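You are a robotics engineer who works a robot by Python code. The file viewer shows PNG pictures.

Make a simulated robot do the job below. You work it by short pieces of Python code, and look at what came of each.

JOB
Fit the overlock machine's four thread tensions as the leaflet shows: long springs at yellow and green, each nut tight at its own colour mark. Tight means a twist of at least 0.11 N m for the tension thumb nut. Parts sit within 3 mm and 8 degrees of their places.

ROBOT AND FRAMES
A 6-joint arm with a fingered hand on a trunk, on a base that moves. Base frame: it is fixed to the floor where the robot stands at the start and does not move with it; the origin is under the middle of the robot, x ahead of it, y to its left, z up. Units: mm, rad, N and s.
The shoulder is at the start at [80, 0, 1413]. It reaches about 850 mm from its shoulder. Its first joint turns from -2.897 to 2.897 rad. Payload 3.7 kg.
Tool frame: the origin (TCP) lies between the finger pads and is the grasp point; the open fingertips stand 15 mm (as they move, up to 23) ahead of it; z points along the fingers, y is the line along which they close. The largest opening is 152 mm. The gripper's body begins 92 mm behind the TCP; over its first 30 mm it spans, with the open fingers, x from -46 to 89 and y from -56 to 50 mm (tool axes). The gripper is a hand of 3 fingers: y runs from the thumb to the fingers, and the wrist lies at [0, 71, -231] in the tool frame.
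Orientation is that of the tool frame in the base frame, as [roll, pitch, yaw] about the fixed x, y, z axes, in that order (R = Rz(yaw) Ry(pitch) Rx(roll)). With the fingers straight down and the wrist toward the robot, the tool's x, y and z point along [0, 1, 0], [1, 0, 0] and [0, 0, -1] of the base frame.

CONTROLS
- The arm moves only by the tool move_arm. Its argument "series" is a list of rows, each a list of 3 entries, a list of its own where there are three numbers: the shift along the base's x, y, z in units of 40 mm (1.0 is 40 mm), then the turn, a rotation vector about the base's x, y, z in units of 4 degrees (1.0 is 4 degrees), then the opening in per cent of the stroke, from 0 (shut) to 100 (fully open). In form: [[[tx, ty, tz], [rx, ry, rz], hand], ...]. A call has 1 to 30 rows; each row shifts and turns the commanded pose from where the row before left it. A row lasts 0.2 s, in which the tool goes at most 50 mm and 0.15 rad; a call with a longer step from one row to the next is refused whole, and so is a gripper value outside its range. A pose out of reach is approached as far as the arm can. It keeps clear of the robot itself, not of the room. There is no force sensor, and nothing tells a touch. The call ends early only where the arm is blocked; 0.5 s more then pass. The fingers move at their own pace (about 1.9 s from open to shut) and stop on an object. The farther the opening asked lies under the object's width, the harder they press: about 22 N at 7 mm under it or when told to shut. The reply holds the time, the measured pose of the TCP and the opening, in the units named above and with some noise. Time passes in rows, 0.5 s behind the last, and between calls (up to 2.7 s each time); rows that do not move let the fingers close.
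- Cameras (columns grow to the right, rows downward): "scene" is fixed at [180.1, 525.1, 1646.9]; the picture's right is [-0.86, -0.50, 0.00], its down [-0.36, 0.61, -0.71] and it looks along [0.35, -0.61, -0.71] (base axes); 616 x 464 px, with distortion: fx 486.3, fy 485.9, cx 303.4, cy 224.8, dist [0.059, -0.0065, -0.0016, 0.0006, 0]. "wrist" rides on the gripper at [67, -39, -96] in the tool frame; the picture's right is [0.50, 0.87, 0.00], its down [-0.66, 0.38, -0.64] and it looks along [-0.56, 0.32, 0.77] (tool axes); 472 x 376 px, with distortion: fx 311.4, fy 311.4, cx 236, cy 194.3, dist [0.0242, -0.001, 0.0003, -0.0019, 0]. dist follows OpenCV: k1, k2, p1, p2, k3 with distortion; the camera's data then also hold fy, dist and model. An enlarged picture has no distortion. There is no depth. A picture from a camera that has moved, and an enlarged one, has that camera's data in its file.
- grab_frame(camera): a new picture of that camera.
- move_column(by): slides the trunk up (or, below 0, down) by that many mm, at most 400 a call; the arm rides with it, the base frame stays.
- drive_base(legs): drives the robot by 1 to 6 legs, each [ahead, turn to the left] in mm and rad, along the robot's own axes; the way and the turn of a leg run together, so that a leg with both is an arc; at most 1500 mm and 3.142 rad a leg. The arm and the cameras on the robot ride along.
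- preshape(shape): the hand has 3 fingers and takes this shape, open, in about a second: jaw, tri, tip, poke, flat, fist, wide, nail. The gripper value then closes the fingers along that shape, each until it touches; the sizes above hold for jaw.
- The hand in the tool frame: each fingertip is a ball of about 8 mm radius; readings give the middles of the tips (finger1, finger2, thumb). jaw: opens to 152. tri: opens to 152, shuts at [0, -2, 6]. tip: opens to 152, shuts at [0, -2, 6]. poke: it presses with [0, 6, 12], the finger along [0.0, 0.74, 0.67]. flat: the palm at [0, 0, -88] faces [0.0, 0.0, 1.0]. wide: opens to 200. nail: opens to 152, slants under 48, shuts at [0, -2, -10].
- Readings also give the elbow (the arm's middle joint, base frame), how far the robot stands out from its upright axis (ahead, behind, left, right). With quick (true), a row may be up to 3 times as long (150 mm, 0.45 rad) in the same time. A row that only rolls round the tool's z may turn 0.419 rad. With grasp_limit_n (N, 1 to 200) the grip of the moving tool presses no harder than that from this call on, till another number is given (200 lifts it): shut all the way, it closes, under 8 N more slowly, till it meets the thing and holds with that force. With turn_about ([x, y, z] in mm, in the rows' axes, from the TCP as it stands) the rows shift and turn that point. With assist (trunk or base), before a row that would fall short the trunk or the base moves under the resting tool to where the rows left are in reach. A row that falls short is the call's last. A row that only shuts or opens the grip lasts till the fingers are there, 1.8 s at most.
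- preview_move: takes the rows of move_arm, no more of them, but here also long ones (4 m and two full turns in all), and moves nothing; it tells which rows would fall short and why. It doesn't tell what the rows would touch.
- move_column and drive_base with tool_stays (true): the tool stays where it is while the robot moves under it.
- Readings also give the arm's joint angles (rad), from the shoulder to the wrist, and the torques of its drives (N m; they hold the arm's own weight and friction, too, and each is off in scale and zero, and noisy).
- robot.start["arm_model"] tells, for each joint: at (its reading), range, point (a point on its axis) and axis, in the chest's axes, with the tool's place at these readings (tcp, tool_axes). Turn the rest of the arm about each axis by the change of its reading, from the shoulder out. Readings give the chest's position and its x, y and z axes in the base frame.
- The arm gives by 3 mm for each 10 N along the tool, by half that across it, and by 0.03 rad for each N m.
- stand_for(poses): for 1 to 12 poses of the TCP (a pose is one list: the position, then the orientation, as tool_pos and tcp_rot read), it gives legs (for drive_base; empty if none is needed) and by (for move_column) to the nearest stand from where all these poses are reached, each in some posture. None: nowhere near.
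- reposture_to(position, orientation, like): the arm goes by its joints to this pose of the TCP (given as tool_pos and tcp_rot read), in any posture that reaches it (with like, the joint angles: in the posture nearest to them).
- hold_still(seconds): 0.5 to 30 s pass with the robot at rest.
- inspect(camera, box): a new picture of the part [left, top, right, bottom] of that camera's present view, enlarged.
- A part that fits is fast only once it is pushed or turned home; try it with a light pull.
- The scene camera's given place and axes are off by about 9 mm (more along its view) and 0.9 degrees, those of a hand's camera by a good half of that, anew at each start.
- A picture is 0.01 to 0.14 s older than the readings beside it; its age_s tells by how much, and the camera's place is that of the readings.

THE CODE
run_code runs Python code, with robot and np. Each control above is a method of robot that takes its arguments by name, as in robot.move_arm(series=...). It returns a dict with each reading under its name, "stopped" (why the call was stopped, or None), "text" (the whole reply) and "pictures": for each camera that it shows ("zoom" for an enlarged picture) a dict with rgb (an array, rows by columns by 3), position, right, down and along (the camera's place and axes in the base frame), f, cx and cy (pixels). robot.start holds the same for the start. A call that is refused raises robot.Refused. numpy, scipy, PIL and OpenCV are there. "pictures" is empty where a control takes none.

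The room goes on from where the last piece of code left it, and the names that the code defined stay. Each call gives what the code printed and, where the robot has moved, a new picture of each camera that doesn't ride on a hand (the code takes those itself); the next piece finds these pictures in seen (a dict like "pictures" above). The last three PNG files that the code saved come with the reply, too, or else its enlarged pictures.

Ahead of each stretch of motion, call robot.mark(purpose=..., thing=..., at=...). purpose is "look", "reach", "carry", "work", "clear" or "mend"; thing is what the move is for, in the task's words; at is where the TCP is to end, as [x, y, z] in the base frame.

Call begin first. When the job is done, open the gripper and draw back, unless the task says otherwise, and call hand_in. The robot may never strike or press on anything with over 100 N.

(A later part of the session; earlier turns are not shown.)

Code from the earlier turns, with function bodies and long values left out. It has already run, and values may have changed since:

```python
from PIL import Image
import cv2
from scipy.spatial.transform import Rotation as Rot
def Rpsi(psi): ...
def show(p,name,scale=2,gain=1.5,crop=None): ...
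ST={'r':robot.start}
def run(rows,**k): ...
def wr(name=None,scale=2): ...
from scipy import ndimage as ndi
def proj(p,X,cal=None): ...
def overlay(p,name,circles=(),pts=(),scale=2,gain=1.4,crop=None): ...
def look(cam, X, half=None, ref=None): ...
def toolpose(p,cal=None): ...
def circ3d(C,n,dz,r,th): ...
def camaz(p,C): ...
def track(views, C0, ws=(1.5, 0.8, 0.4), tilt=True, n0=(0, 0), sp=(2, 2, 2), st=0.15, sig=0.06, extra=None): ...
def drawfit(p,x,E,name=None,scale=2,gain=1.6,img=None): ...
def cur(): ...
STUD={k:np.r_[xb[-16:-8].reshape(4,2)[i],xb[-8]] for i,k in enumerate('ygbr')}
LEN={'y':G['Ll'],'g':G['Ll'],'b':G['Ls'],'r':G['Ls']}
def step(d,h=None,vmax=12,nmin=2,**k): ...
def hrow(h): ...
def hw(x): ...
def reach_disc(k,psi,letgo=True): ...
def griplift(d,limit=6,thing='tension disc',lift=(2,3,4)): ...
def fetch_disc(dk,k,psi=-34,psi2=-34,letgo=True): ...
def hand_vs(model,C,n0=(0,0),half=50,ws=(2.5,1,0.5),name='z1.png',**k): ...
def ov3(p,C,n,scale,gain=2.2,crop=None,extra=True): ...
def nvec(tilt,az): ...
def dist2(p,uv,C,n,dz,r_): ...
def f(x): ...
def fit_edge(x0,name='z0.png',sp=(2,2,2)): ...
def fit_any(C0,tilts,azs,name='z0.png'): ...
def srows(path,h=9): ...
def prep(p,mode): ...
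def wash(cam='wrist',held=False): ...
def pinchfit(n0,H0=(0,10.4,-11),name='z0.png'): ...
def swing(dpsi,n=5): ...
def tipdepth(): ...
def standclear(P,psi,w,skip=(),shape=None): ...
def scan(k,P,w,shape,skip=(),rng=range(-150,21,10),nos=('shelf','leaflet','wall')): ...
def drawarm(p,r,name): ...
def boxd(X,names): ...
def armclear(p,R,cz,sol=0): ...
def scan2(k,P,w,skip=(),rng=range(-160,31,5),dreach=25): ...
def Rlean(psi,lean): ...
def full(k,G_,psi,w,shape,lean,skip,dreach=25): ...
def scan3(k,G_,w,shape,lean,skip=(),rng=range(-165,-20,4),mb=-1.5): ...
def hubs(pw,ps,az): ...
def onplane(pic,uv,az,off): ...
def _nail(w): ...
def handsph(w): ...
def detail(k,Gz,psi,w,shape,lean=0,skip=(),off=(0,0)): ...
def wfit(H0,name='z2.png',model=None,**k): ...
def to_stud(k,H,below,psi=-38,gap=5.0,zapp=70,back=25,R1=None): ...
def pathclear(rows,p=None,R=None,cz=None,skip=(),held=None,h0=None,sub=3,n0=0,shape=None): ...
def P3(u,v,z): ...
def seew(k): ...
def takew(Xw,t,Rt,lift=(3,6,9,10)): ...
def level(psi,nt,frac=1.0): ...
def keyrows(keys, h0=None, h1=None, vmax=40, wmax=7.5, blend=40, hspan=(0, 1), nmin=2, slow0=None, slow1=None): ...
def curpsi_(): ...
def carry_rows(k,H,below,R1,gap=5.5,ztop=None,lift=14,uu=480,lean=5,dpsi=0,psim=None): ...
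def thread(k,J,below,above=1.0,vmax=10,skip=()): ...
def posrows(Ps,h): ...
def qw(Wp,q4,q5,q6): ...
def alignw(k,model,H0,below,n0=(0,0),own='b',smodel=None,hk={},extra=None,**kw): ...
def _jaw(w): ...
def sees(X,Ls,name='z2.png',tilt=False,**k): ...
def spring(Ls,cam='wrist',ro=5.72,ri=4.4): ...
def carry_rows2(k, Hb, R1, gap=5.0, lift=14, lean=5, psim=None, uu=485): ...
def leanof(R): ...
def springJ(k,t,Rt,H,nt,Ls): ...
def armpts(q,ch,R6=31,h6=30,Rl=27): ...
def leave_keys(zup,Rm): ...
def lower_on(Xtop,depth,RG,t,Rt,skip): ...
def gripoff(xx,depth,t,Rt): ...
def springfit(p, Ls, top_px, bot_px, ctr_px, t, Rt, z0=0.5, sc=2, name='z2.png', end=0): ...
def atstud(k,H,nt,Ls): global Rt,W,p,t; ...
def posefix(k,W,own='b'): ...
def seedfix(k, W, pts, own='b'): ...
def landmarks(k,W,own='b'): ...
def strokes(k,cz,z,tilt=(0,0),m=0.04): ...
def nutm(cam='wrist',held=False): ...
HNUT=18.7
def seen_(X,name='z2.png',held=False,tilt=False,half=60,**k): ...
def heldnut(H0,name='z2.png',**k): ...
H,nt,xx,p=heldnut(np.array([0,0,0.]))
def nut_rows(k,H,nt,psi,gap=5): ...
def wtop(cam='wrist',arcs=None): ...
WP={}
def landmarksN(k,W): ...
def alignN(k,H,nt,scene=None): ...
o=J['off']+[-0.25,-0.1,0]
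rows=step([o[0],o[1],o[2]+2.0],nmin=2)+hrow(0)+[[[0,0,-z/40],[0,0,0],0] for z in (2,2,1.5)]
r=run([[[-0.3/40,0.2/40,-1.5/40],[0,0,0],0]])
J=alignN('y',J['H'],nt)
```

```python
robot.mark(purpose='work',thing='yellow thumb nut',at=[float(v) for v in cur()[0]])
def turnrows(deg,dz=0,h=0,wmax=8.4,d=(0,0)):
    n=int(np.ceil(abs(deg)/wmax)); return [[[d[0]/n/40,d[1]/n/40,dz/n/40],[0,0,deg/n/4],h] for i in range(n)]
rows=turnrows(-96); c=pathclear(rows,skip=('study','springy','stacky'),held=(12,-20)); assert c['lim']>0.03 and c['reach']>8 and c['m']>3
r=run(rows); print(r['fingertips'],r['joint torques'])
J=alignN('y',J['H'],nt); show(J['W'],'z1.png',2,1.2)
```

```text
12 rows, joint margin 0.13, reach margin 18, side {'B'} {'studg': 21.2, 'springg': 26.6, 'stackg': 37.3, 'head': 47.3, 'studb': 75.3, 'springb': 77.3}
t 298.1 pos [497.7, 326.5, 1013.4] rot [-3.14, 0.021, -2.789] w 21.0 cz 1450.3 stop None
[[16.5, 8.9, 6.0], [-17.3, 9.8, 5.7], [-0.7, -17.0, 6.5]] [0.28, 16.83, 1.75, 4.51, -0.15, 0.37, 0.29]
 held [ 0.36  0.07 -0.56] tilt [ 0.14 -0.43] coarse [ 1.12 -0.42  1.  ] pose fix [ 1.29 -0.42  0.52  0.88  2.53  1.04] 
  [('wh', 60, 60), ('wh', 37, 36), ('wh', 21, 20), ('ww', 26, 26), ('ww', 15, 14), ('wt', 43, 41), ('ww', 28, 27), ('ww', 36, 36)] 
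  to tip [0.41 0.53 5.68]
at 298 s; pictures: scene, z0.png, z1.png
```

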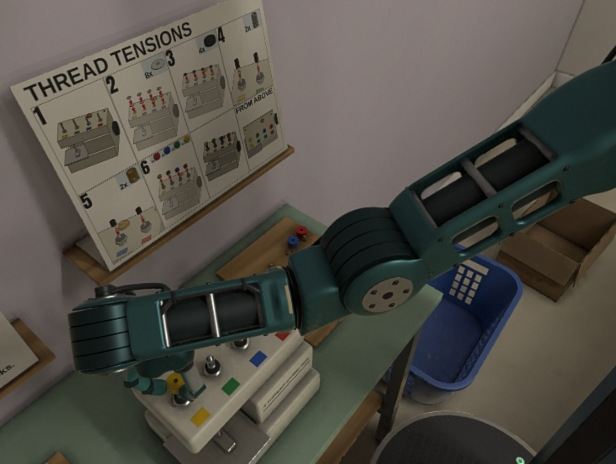

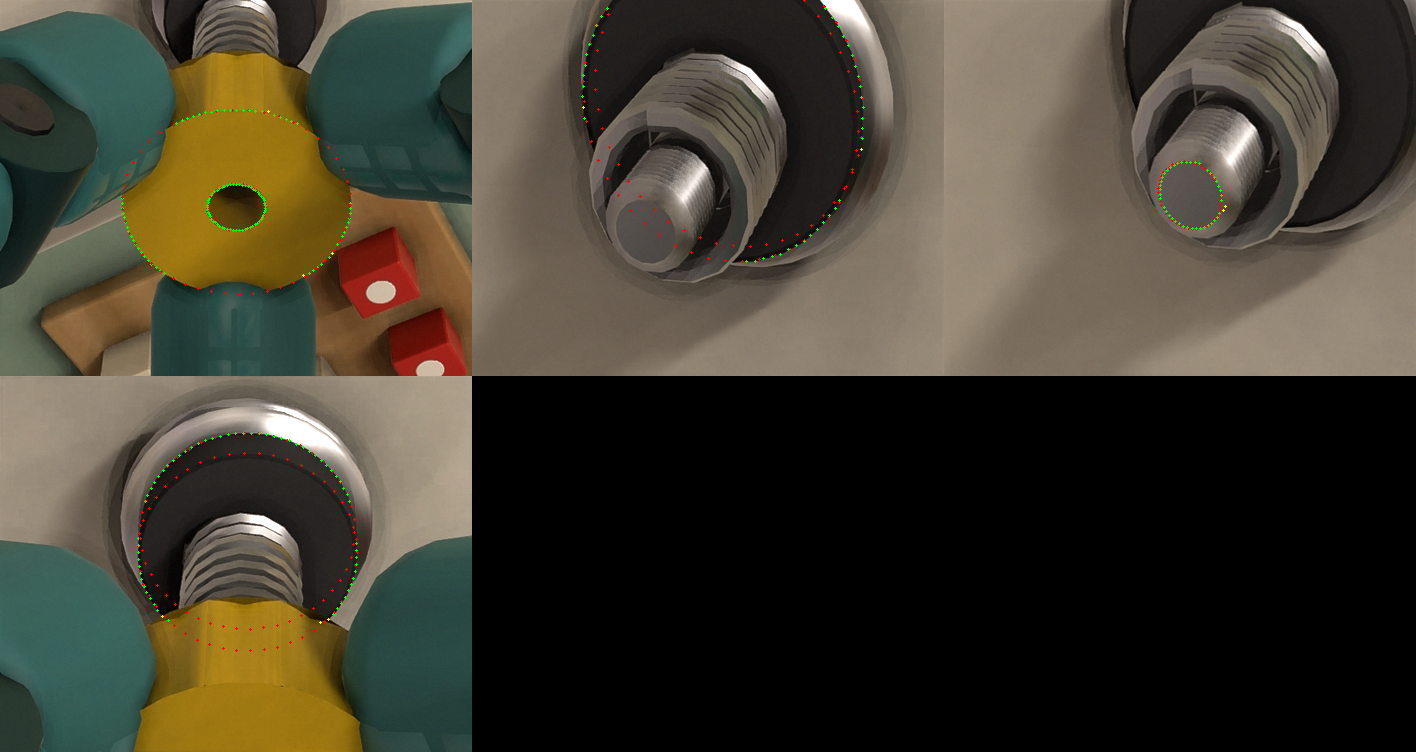

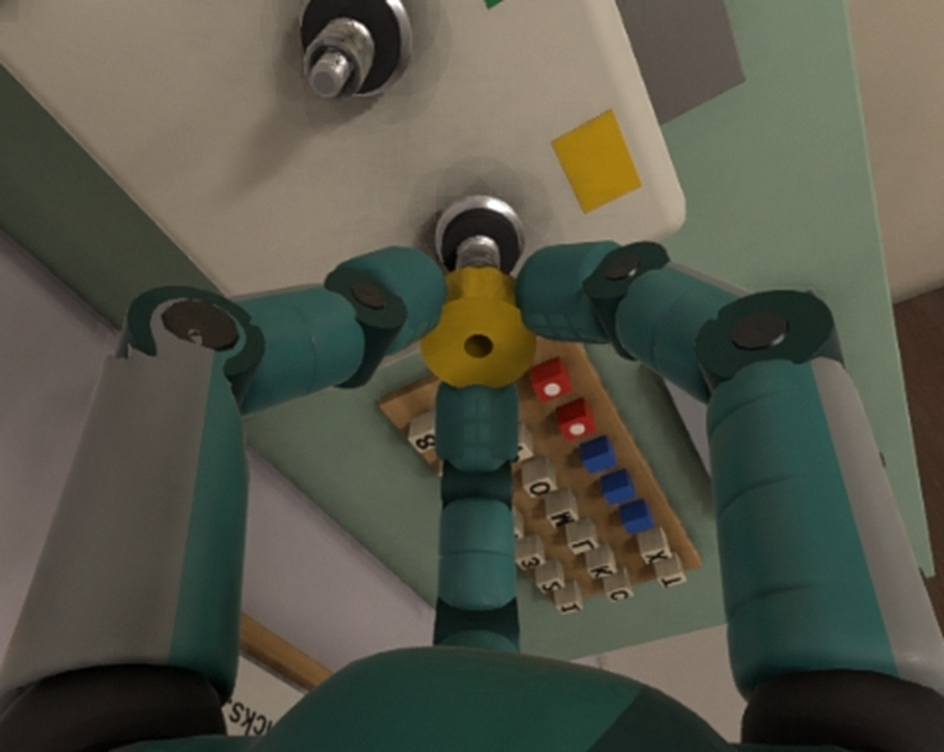

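```python
def scenenut(k,z0,name='z2.png',arcs=None):
    X=np.r_[STUD[k][:2],z0]; q_=look('scene',X-[0,0,12],half=30)
    M=nutm('scene',held=True); M[2]['wmax']=0.7; M[2]['nf']=True
    if arcs: M[1]['arcs']=arcs
    xx,E,info,sd=track([(q_,M)],X,ws=(1.2,0.7,0.4),tilt=False,sp=(0.15,0.15,2)); print(' scene: top',xx[:3]-STUD[k]-[0,0,LEN[k]],info,'depth',round(HNUT-(xx[2]-STUD[k][2]-LEN[k]),2))
    drawfit(q_,xx,E,name,scale=1.6); return xx,q_
xx,q_=scenenut('y',J['C'][2]); show(q_,'z1.png',2,1.6)
```

```text
scene: top [-0.01  0.04 12.16] [(30, 30), (18, 16), (20, 18)] depth 6.54
at 298 s; pictures: z2.png, z1.png
```

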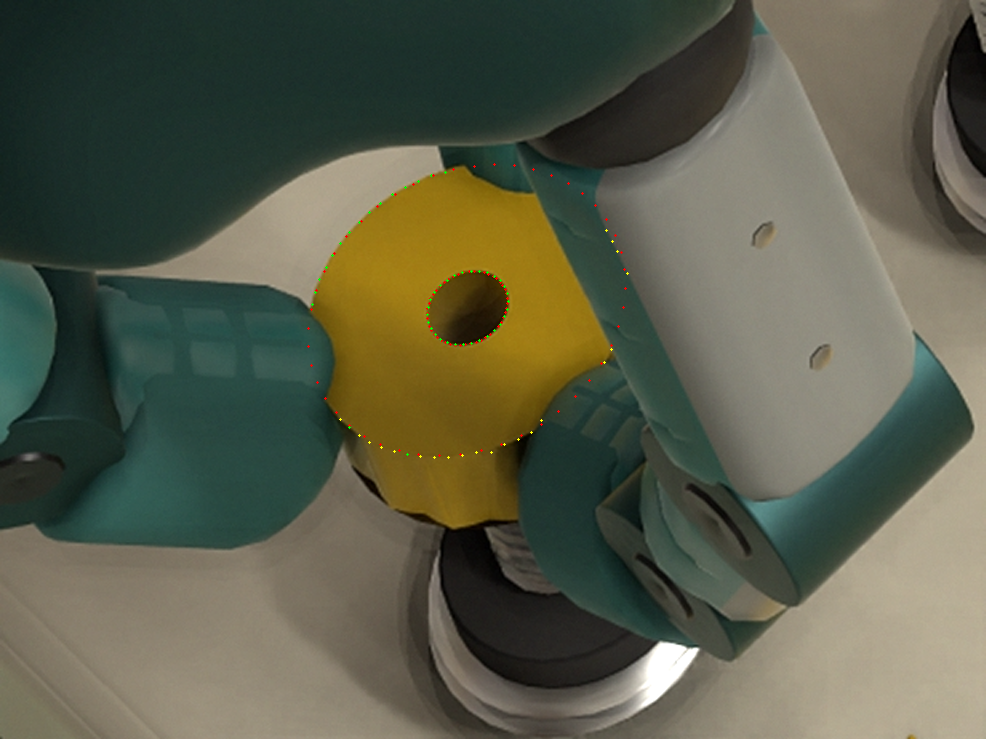

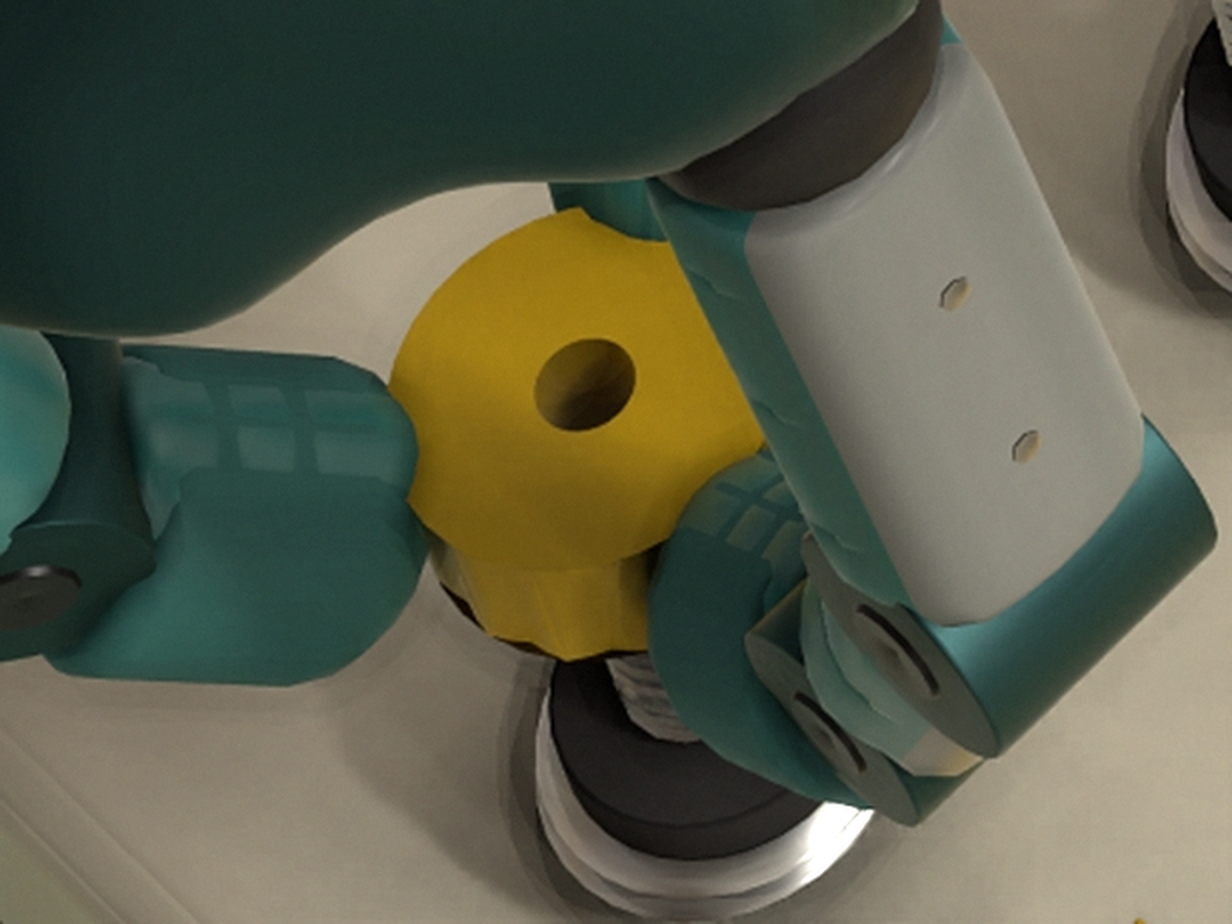

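```python
RN=13.28
r=run([[[0,0,2/40],[0,0,0],0],[[0,0,1.8/40],[0,0,0],0]]); print(r['fingertips'],r['joint torques'])
xx,q_=scenenut('y',xx[2]); J=alignN('y',J['H'],nt)
```

```text
t 299.1 pos [498.0, 325.7, 1013.5] rot [-3.138, 0.019, -2.788] w 21.2 cz 1450.6 stop None
[[16.5, 8.9, 6.0], [-17.3, 9.8, 5.7], [-0.7, -17.0, 6.5]] [0.25, 19.19, 1.74, 6.32, -0.71, 0.33, 0.28]
 scene: top [-0.01  0.01 12.14] [(30, 30), (17, 15), (19, 17)] depth 6.56
 held [-0.04  0.33  0.84] tilt [ 0.11 -0.18] coarse [0.84 0.42 0.58] pose fix [0.92 0.35 0.63 1.74 2.97 0.23] 
  [('wh', 60, 60), ('wh', 35, 35), ('wh', 21, 21), ('ww', 26, 25), ('ww', 15, 14), ('wt', 42, 41), ('ww', 26, 25), ('ww', 36, 36)] 
  to tip [0.13 0.24 6.28]
at 299 s; pictures: scene, z2.png, z0.png
```

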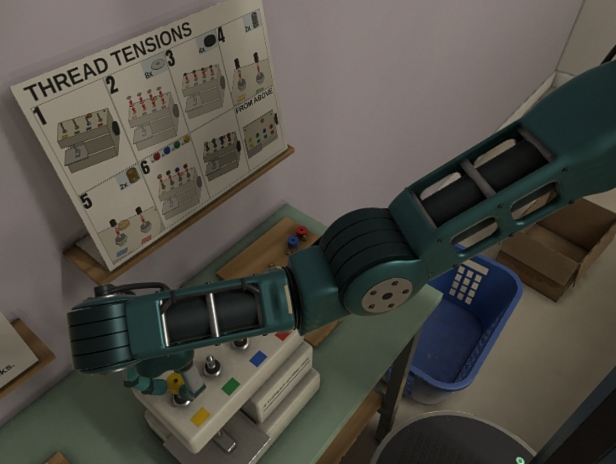

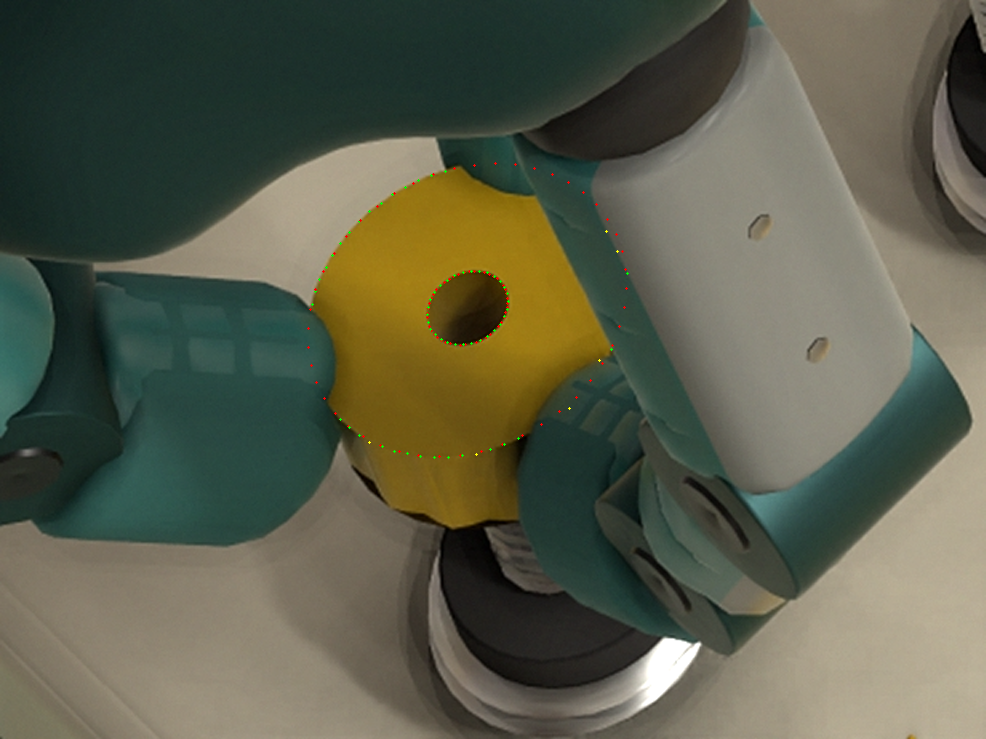

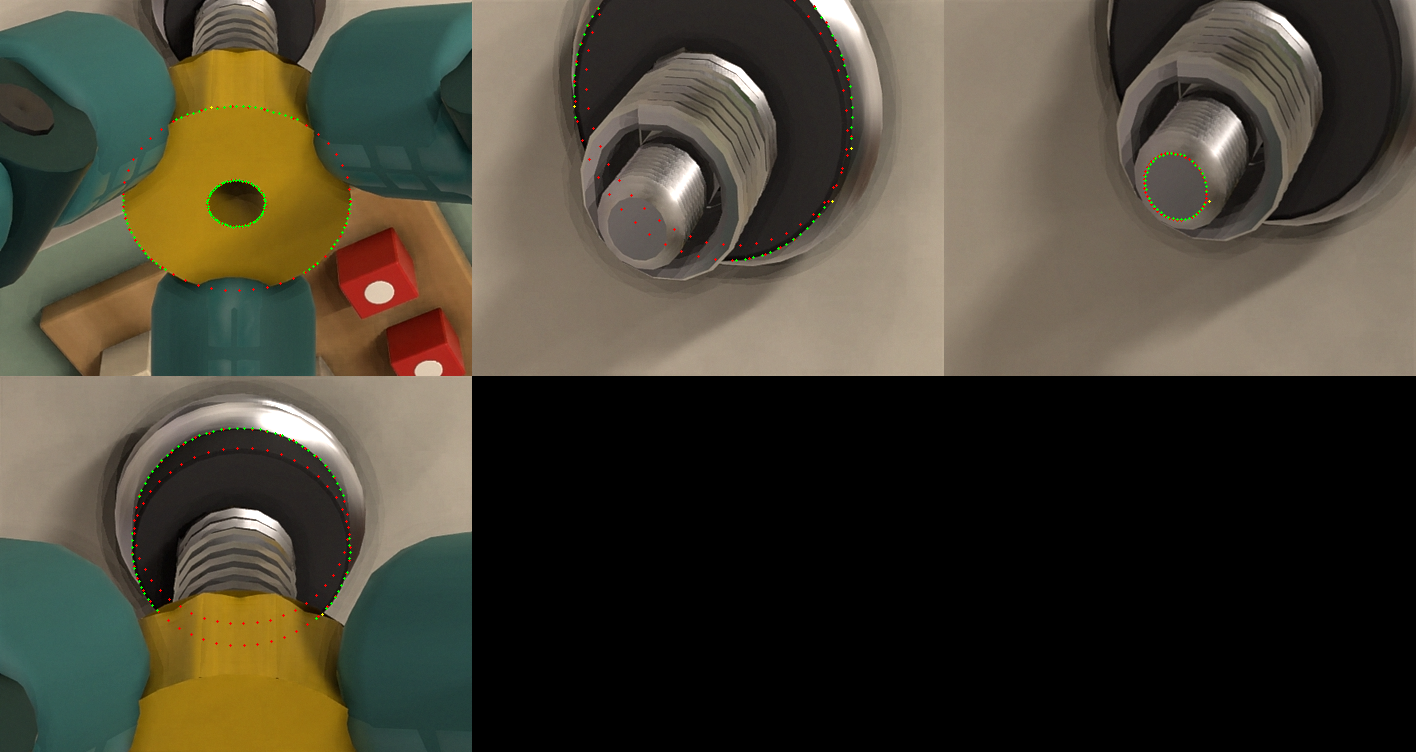

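```python
def roll(deg,h,w=12.0,dz=0,d=(0,0)):
    n=int(np.ceil(abs(deg)/w))+1; s=np.ones(n); s[0]=s[-1]=0.5; s/=s.sum()
    return [[[d[0]*f/40,d[1]*f/40,dz*f/40],[0,0,deg*f/4],h] for f in s]
t,Rt=toolpose(J['W']); ps_=curpsi_(); lev=np.degrees(Rot.from_matrix(Rpsi(ps_)@Rt.T).as_rotvec()); print(ps_,lev)
HO=19.5
rows=hrow(HO)+[[[0.5/40,0.3/40,-1/40],list(lev/4),HO]]+roll(-64-ps_,HO,w=17)
try: r=run(rows)
except robot.Refused as e: print('refused',e)
print(r['fingertips'])
W=wr(); t,Rt=toolpose(W); H,nt,xn,p=heldnut(np.array([0,0,0.]))
```

```text
-159.78157136979215 [-0.36  0.88  0.  ]
t 302.3 pos [499.5, 327.3, 1014.6] rot [3.141, -0.001, -1.123] w 28.6 cz 1450.7 stop None
[[20.1, 11.1, 5.7], [-20.0, 11.3, 6.4], [0.9, -22.5, 5.4]]
nut in tool [0.64 1.63 1.73] tilt [0.09 0.17] axis in tool [-0.1  -0.16] [(60, 60), (44, 43), (48, 46)]
at 302 s; pictures: scene, z2.png
```

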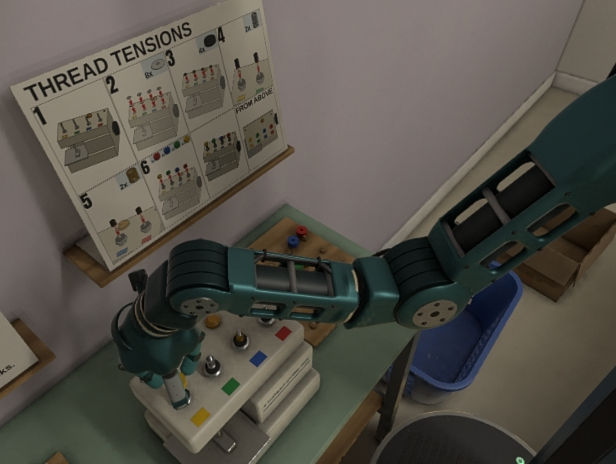

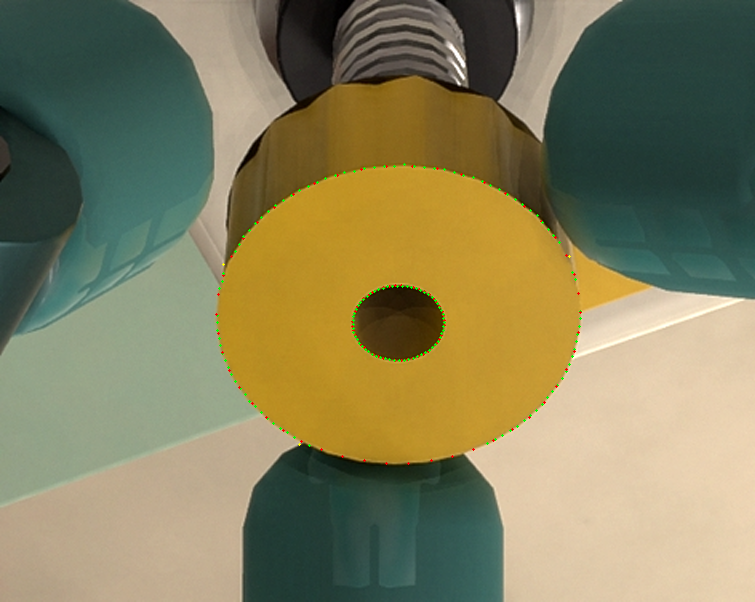

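```python
HT=np.array([-0.1,0.3,0.0])
d=Rt@(H-HT); d[:2]*=0.8
rows=[[list(d/40),[0,0,0],HO]]+hrow(0)*2+roll(-96,0,w=12,dz=-0.3)
r=run(rows,grasp_limit_n=8); print(r['fingertips'],r['joint torques'])
xx,q_=scenenut('y',xx[2]); H,nt,xn,p=heldnut(np.array([0,0,0.]),name='z1.png')
```

```text
t 305.5 pos [498.1, 326.7, 1012.5] rot [-3.14, -0.002, -2.801] w 21.6 cz 1450.7 stop None
[[15.0, 9.1, 6.0], [-16.5, 8.4, 5.5], [-0.1, -18.5, 6.3]] [0.79, 18.68, 1.43, 5.92, -0.69, -0.13, 0.06]
 scene: top [-0.01  0.   11.89] [(30, 30), (23, 19), (22, 19)] depth 6.81
nut in tool [ 0.13  0.19 -0.47] tilt [-0.12 -0.25] axis in tool [ 0.3  -0.27] [(60, 60), (36, 36), (39, 34)]
at 305 s; pictures: scene, z2.png, z1.png
```

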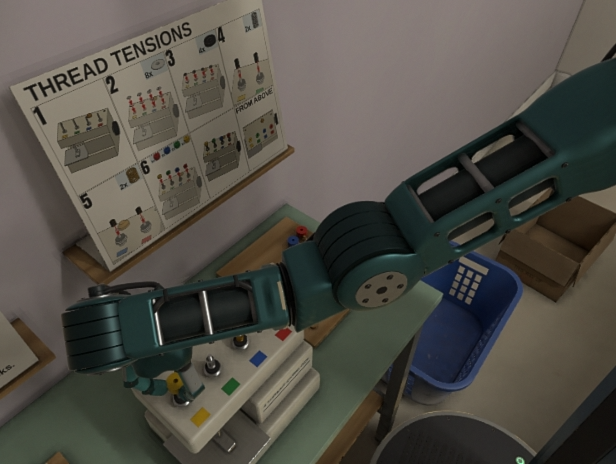

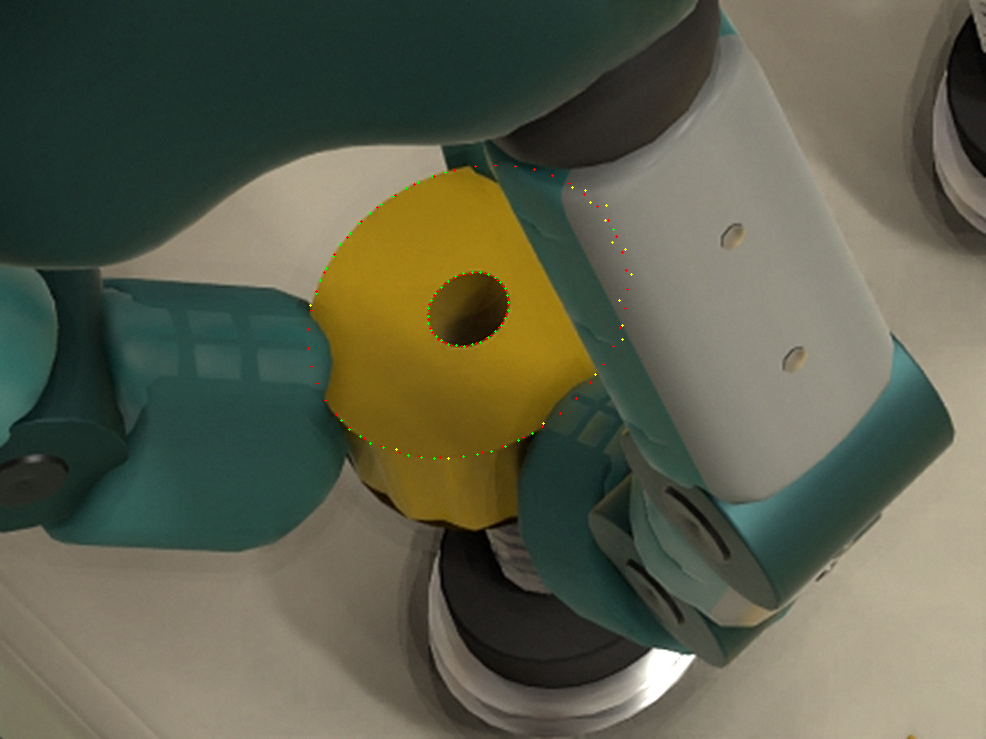

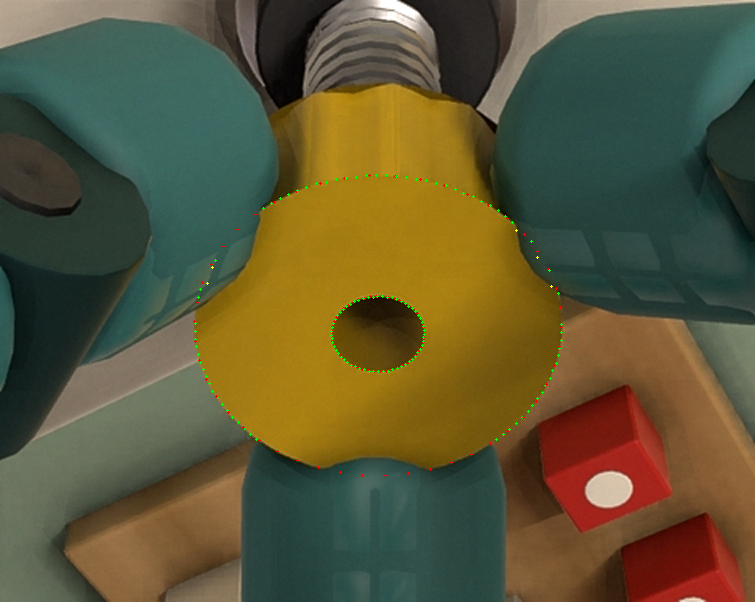

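```python
HO=20.0
def cycle(deg,back=None,d=(0,0,0),wt=17.0):
    back=deg if back is None else back
    return hrow(HO)+roll(back,HO,w=23.9,dz=d[2],d=d[:2])+hrow(0)+roll(-deg,0,w=wt,dz=-deg/360)
def quiet(f,*a,**k):
    import io,contextlib
    with contextlib.redirect_stdout(io.StringIO()): return f(*a,**k)
def state(k,z):
    xx,q_=quiet(scenenut,k,z); H,nt,xn,p=quiet(heldnut,np.array([0,0,0.]),name='z1.png'); r=ST['r']
    print('   top',round(xx[2]-STUD[k][2]-LEN[k],2),'in tool',H,'psi',round(curpsi_(),1),'w',r['gripper_width'],r['joint torques']); return xx[2],H
ps_=curpsi_(); rows=cycle(98,back=-63.5-ps_)+cycle(98); print(len(rows))
c=pathclear(rows,skip=('study','springy','stacky'),held=(12,-20)); assert c['lim']>0.03 and c['reach']>8
r=run(rows,grasp_limit_n=5); zt,H=state('y',xx[2]-0.5)
```

```text
30
  30 rows, joint margin 0.08, reach margin 12, side {'B'} {'studg': 17.6, 'springg': 22.2, 'stackg': 33.3, 'head': 45.0, 'studb': 71.2, 'springb': 73.1}
t 315.2 pos [498.4, 326.4, 1011.7] rot [-3.135, 0.008, -2.819] w 21.9 cz 1450.6 stop None
   top 11.33 in tool [-0.59  0.68  0.23] psi -161.5 w 21.9 [0.95, 18.75, 1.64, 5.25, -0.57, -0.15, 0.06]
at 315 s; pictures: scene, z2.png, z1.png
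```

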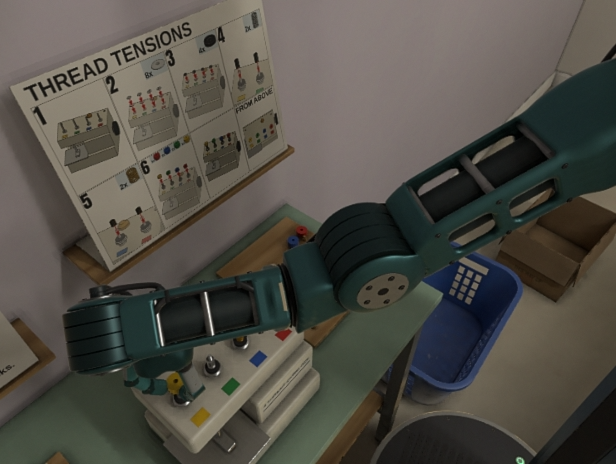

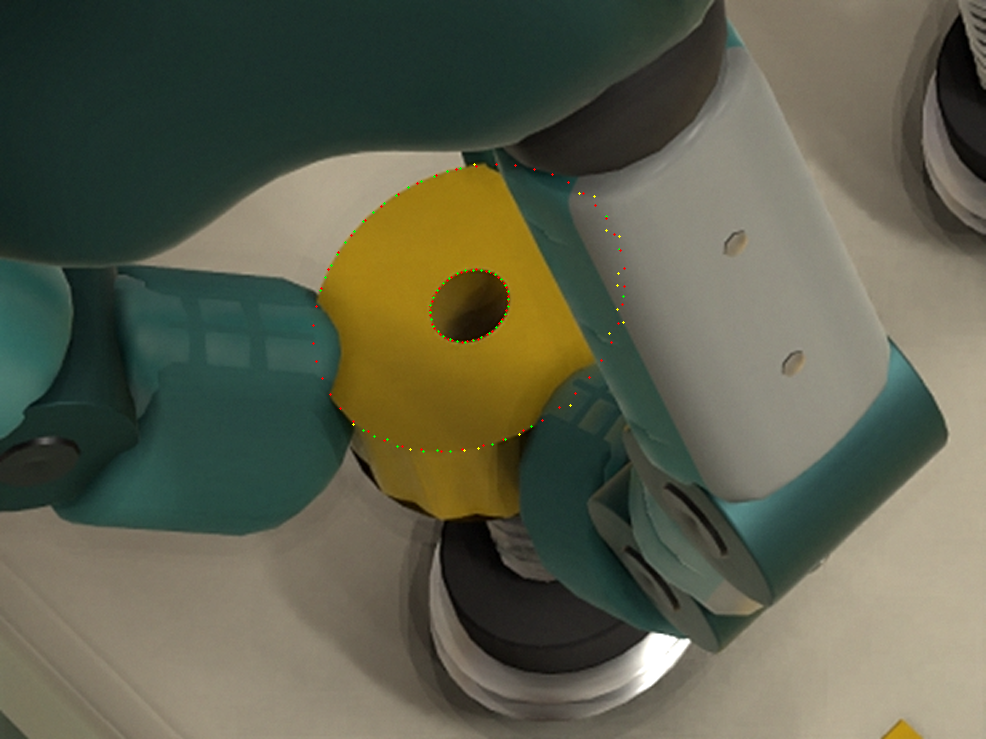

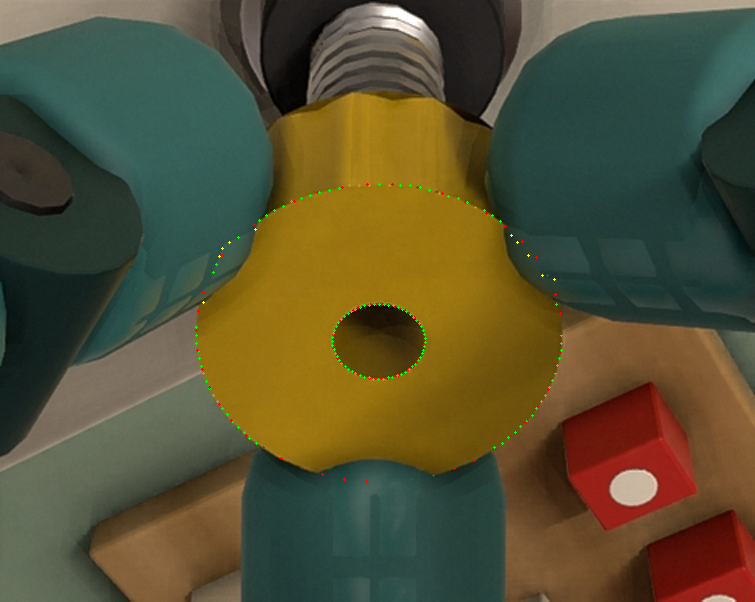

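```python
def cycle(deg,back=None,d=(0,0,0)):
    back=deg if back is None else back
    fb=np.array([0.01,0.12,0.235,0.24,0.235,0.15,0.01]); ft=np.array([0.01,0.11,0.19,0.2,0.2,0.19,0.10])
    if deg<=82: fb=np.array([0.01,0.16,0.29,0.29,0.24,0.01]); ft=np.array([0.01,0.14,0.24,0.25,0.24,0.12])
    rows=[[list(np.array(d)*f/40),[0,0,back*f/4],HO if i<len(fb)-1 else 0] for i,f in enumerate(fb)]
    return rows+[[[0,0,-deg/360*f/40],[0,0,-deg*f/4],0] for f in ft]
ps_=curpsi_(); rows=cycle(98,back=-63.5-ps_)+cycle(98); print(len(rows))
c=pathclear(rows,skip=('study','springy','stacky'),held=(12,-20)); assert c['lim']>0.03 and c['reach']>8
r=run(rows,grasp_limit_n=8); zt,H=state('y',zt-0.5)
```

```text
28
  28 rows, joint margin 0.08, reach margin 13, side {'B'} {'studg': 16.7, 'springg': 21.5, 'stackg': 32.6, 'head': 44.5, 'studb': 70.4, 'springb': 72.3}
t 321.4 pos [497.7, 325.7, 1010.6] rot [-3.139, 0.005, -2.817] w 22.1 cz 1450.6 stop None
   top 10.81 in tool [-0.54  0.82  0.05] psi -161.4 w 22.1 [0.36, 18.29, 1.71, 5.73, -0.57, -0.31, 0.12]
at 321 s; pictures: scene, z2.png, z1.png
```

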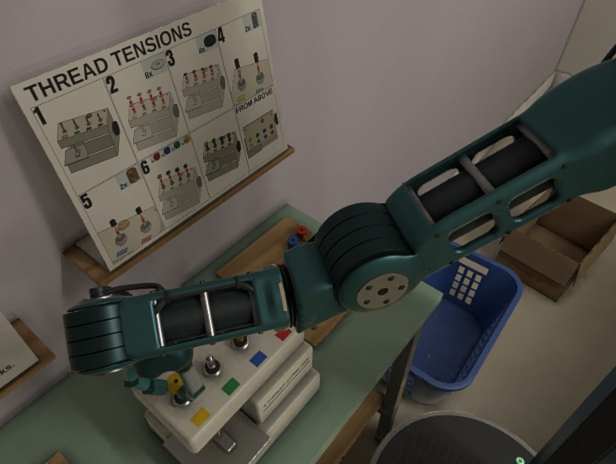

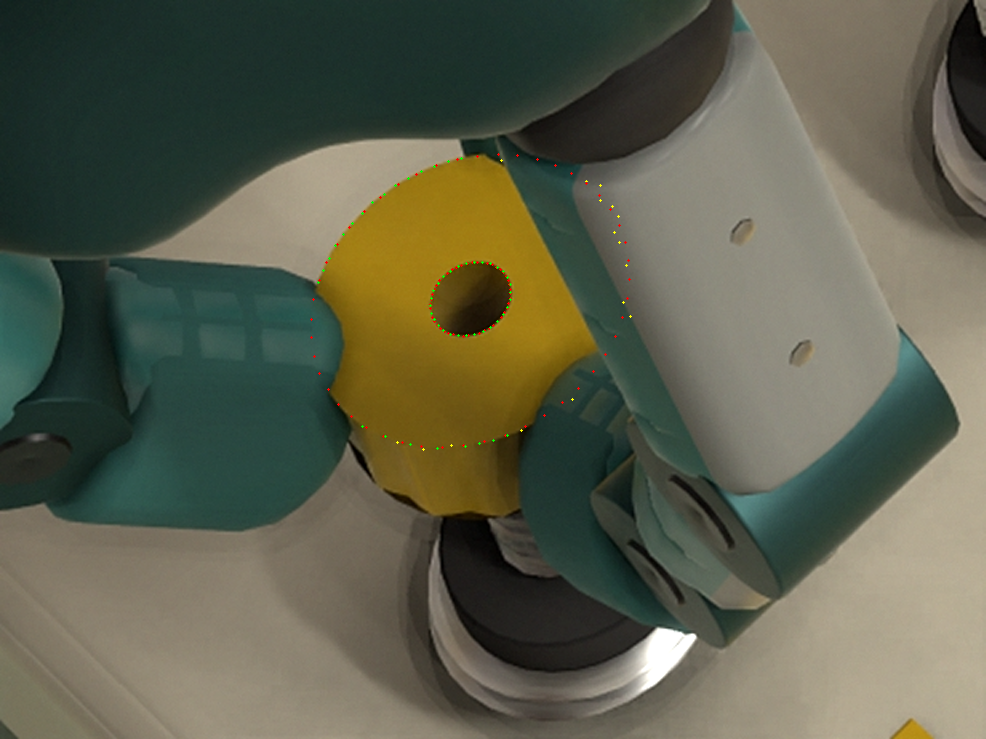

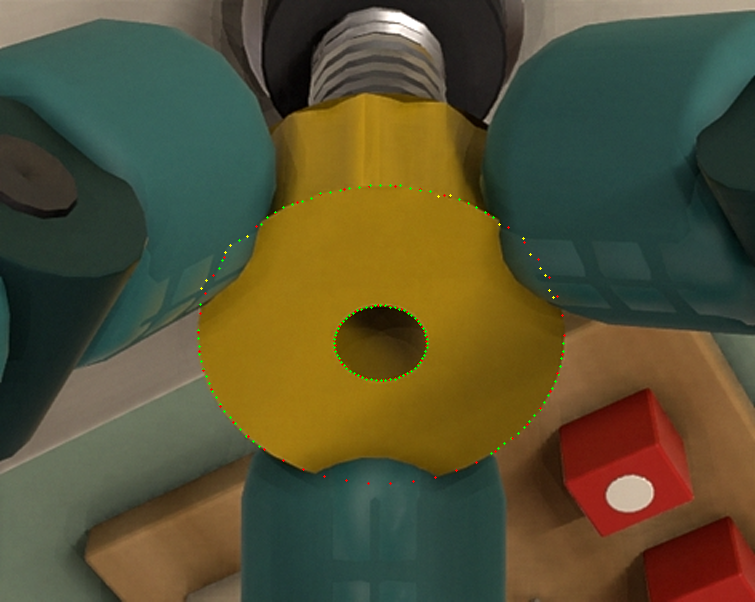

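```python
def rundown(k,zt,psi0,deg,nmax,pair_until=None,zstop=None):
    for i in range(nmax):
        ps_=curpsi_(); back=psi0-ps_
        if abs(back-deg)<1.2: back=deg
        top=zt-STUD[k][2]-LEN[k]
        if zstop is not None and top<zstop: print('near the seat'); break
        two=pair_until is not None and top-2*deg/360>pair_until
        rows=cycle(deg,back=back)+(cycle(deg) if two else []); exp=deg/360*(2 if two else 1)
        r=quiet(run,rows,grasp_limit_n=8)
        if r['stopped']: print(r['text']); break
        z2,H=state(k,zt-exp); adv=zt-z2; zt=z2; print('     t',r['time_s'],'advance',round(adv,2),'of',round(exp,2))
        if adv<exp-0.11 or np.abs(H).max()>2.2 or not 19<r['gripper_width']<25: break
    return zt,H
zt,H=rundown('y',zt,-63.5,98,12)
```

```text
top 10.54 in tool [-0.07  1.15  0.41] psi -161.3 w 19.6 [0.73, 18.76, 1.56, 5.66, -0.42, -0.1, 0.07]
     t 324.7 advance 0.27 of 0.27
   top 10.28 in tool [ 0.52  1.05 -0.15] psi -161.7 w 18.8 [0.48, 18.09, 1.44, 4.81, -0.29, -0.33, -0.04]
     t 327.9 advance 0.27 of 0.27
at 328 s; pictures: scene, z2.png, z1.png
```

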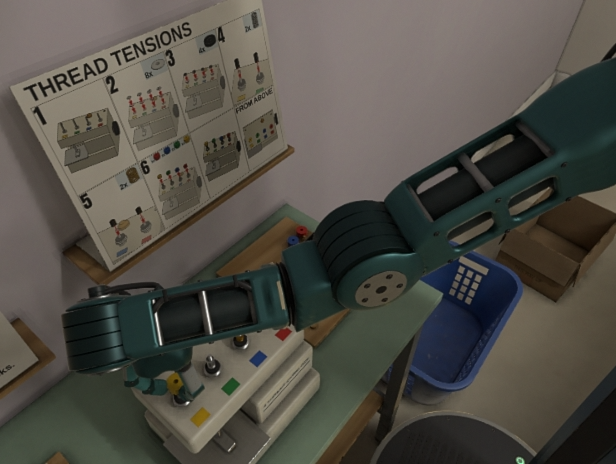

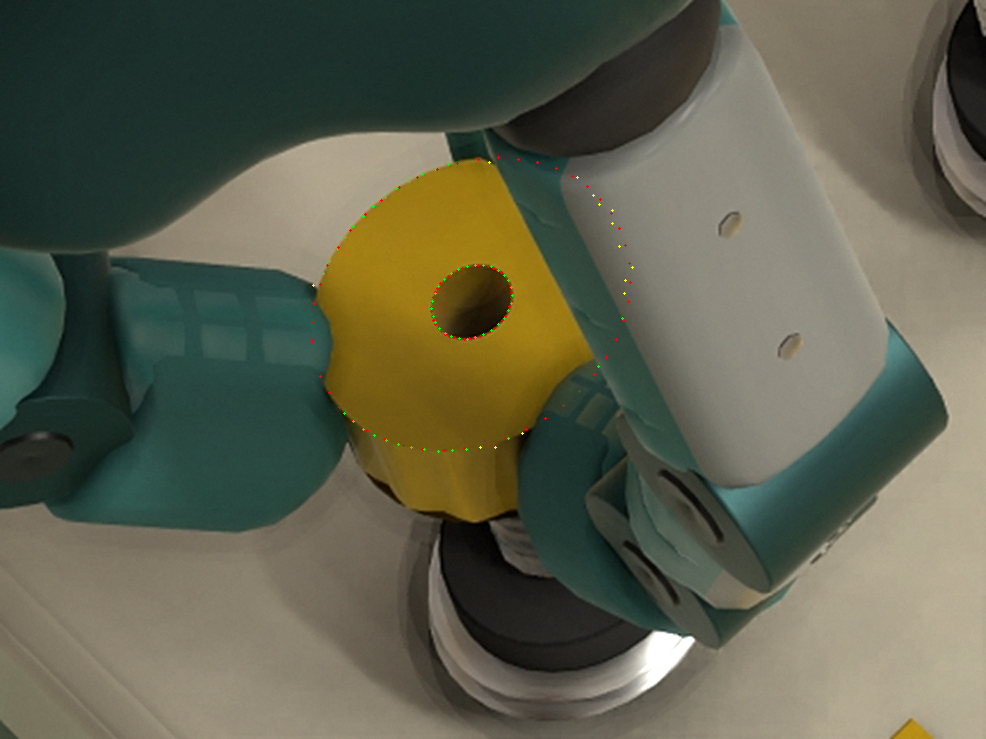

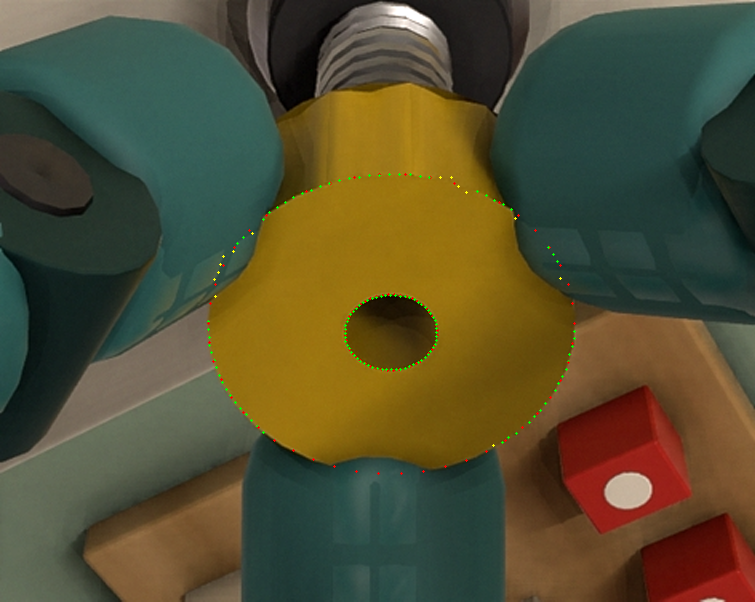

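```python
def rundown(k,zt,H,psi0,deg,nmax,pair_until=None,zstop=None):
    for i in range(nmax):
        ps_=curpsi_(); back=psi0-ps_
        if abs(back-deg)<1.2: back=deg
        top=zt-STUD[k][2]-LEN[k]
        if zstop is not None and top<zstop: print('near the seat'); break
        two=pair_until is not None and top-2*deg/360>pair_until
        e=H-HT; d=cur()[1]@e*0.5 if np.abs(e).max()>0.7 else np.zeros(3)
        rows=cycle(deg,back=back,d=d)+(cycle(deg) if two else []); exp=deg/360*(2 if two else 1)
        r=quiet(run,rows,grasp_limit_n=8)
        if r['stopped']: print(r['text']); break
        z2,H=state(k,zt-exp); adv=zt-z2; zt=z2; print('     t',r['time_s'],'advance',round(adv,2),'of',round(exp,2))
        if adv<exp-0.09 or np.abs(H).max()>2.4 or not 17<r['gripper_width']<25: break
    return zt,H
zt,H=rundown('y',zt,H,-63.5,98,12)
```

```text
top 10.03 in tool [ 0.41  0.54 -0.15] psi -161.5 w 19.8 [0.52, 16.93, 1.55, 4.32, -0.25, -0.27, -0.04]
     t 331.2 advance 0.25 of 0.27
   top 9.77 in tool [ 0.5   0.51 -0.37] psi -161.5 w 19.2 [0.29, 16.08, 1.6, 3.7, -0.08, -0.91, -0.18]
     t 334.4 advance 0.25 of 0.27
   top 9.53 in tool [ 0.27 -0.13 -0.37] psi -161.4 w 22.7 [0.69, 16.79, 1.66, 4.53, -0.43, -0.74, -0.18]
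     t 337.8 advance 0.25 of 0.27
   top 9.28 in tool [ 0.2  -0.13 -0.69] psi -161.4 w 21.2 [1.48, 16.93, 1.68, 4.2, -0.73, -0.39, 0.0]
     t 340.9 advance 0.25 of 0.27
   top 9.02 in tool [ 0.26 -0.06 -0.78] psi -161.3 w 21.7 [0.9, 16.67, 1.67, 4.76, -0.38, -0.77, -0.12]
     t 344.1 advance 0.26 of 0.27
   top 8.84 in tool [ 0.02 -0.13 -0.34] psi -161.3 w 21.7 [1.8, 15.37, 1.79, 4.1, -0.63, -0.85, -0.13]
     t 347.2 advance 0.18 of 0.27
at 347 s; pictures: scene, z2.png, z1.png
```

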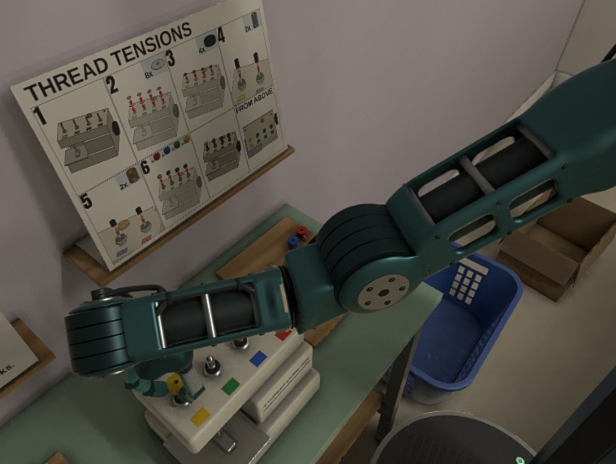

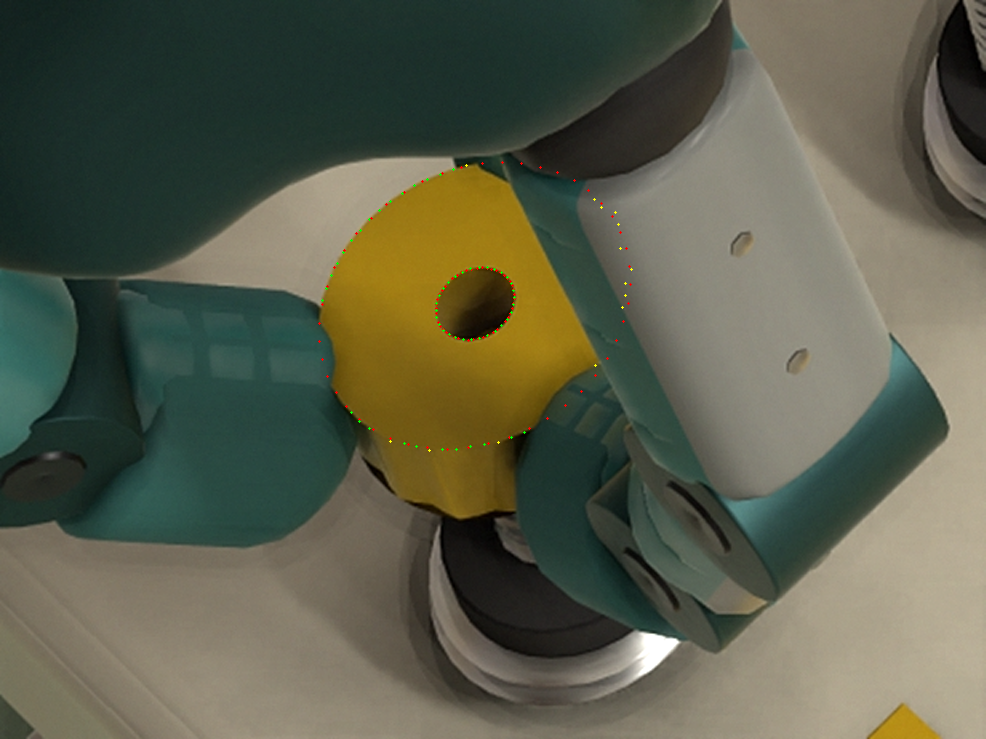

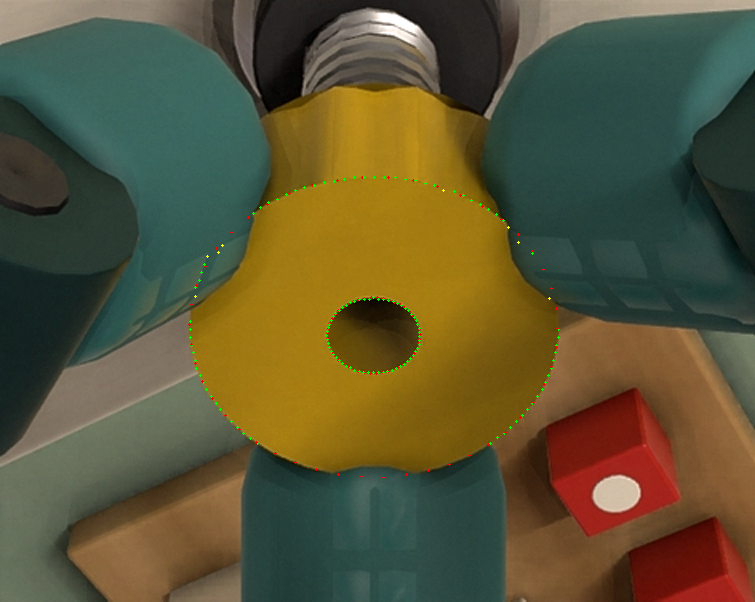

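```python
def flute(p,xx,name=None):
    C=xx[:3]; n=[xx[3],xx[4],1]; th0=camaz(p,C); th=np.radians(np.arange(-30,30.1,1.0)); im=p['rgb'].astype(float); dzs=np.arange(-9.5,-15.5,-0.08)
    uv=np.array([proj(p,circ3d(C,n,dz,RN,th+th0)) for dz in dzs]); val=np.stack([ndi.map_coordinates(im[...,c],[uv[...,1],uv[...,0]],order=1) for c in range(3)],-1)
    g=np.linalg.norm(ndi.gaussian_filter1d(val,1.2,axis=0,order=1),axis=-1)/(val[:8].mean(0).sum(-1)+20)
    first=[]
    for j in range(len(th)):
        gj=g[:,j]; i=np.argmax(gj>0.45*gj.max()); i=i+np.argmax(gj[i:i+6]); first.append(dzs[i])
    e=-np.array(first); best=None
    for ph in np.arange(0,360/14,0.25):
        f=np.abs(((np.degrees(th)-ph)/(360/14))%1-0.5)*2; A=np.c_[np.ones_like(f),f**2,th,th**2]; c,res=np.linalg.lstsq(A,e,rcond=None)[:2]; rr=np.abs(e-A@c).mean()
        if c[1]>0 and (best is None or rr<best[0]): best=(rr,ph,c[1])
    world=(np.degrees(th0)+best[1])%(360/14)
    if name:
        a=overlay(p,None,scale=1.6,gain=1.5)
        for j in (-2,-1,0,1):
            q_=proj(p,circ3d(C,n,-12.6,RN,np.array([th0+np.radians(best[1]+j*360/14)])))[0]; cv2.circle(a,tuple(int(round(v)) for v in (q_+.5)*1.6-.5),3,(255,0,255),-1)
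        Image.fromarray(a).save(name)
    return world,best
def look_nut(k,z):
    xs,q_=quiet(scenenut,k,z) if curpsi_()<-125 else (None,None)
    H,nt,xn,p=quiet(heldnut,np.array([0,0,0.]),name='z2.png'); w,b=flute(p,xn,'z1.png'); t,Rt=toolpose(p); ps=np.degrees(np.arctan2(Rt[1,0]+Rt[0,1],Rt[0,0]-Rt[1,1]))
    print(f'   psi {ps:.1f} flute {w:.1f} in hand {(w-ps)%(360/14):.1f} fit {b[0]:.2f}/{b[2]:.2f} H',H,'top',None if xs is None else round(xs[2]-STUD[k][2]-LEN[k],2),ST['r']['joint torques'],ST['r']['gripper_width']); return ps,w,H
look_nut('y',zt)
ps_=curpsi_(); rows=cycle(98)[:7]+[[[0,0,0],[0,0,-0.25],0]]*2
r=run(rows,grasp_limit_n=8); look_nut('y',zt)
r=run(roll(-10,0,w=10)); look_nut('y',zt);
```

```text
psi -161.3 flute 10.2 in hand 17.2 fit 0.10/1.43 H [ 0.04 -0.13 -0.36] top 8.77 [1.8, 15.37, 1.79, 4.1, -0.63, -0.85, -0.13] 21.7
t 349.9 pos [497.8, 326.9, 1009.5] rot [-3.136, -0.002, -1.136] w 21.7 cz 1450.5 stop None
   psi -65.1 flute 18.7 in hand 6.7 fit 0.14/1.49 H [ 0.33 -0.58 -0.86] top None [1.84, 15.19, 1.79, 6.67, -0.5, 0.49, -0.16] 21.7
t 350.7 pos [497.9, 326.8, 1009.5] rot [-3.136, 0.0, -1.314] w 21.8 cz 1450.6 stop None
   psi -75.3 flute 8.7 in hand 6.9 fit 0.14/1.44 H [ 0.19 -0.54 -0.74] top None [1.64, 15.95, 1.51, 6.14, -1.04, 0.43, -0.19] 21.8
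at 351 s; pictures: scene, z2.png, z1.png
```

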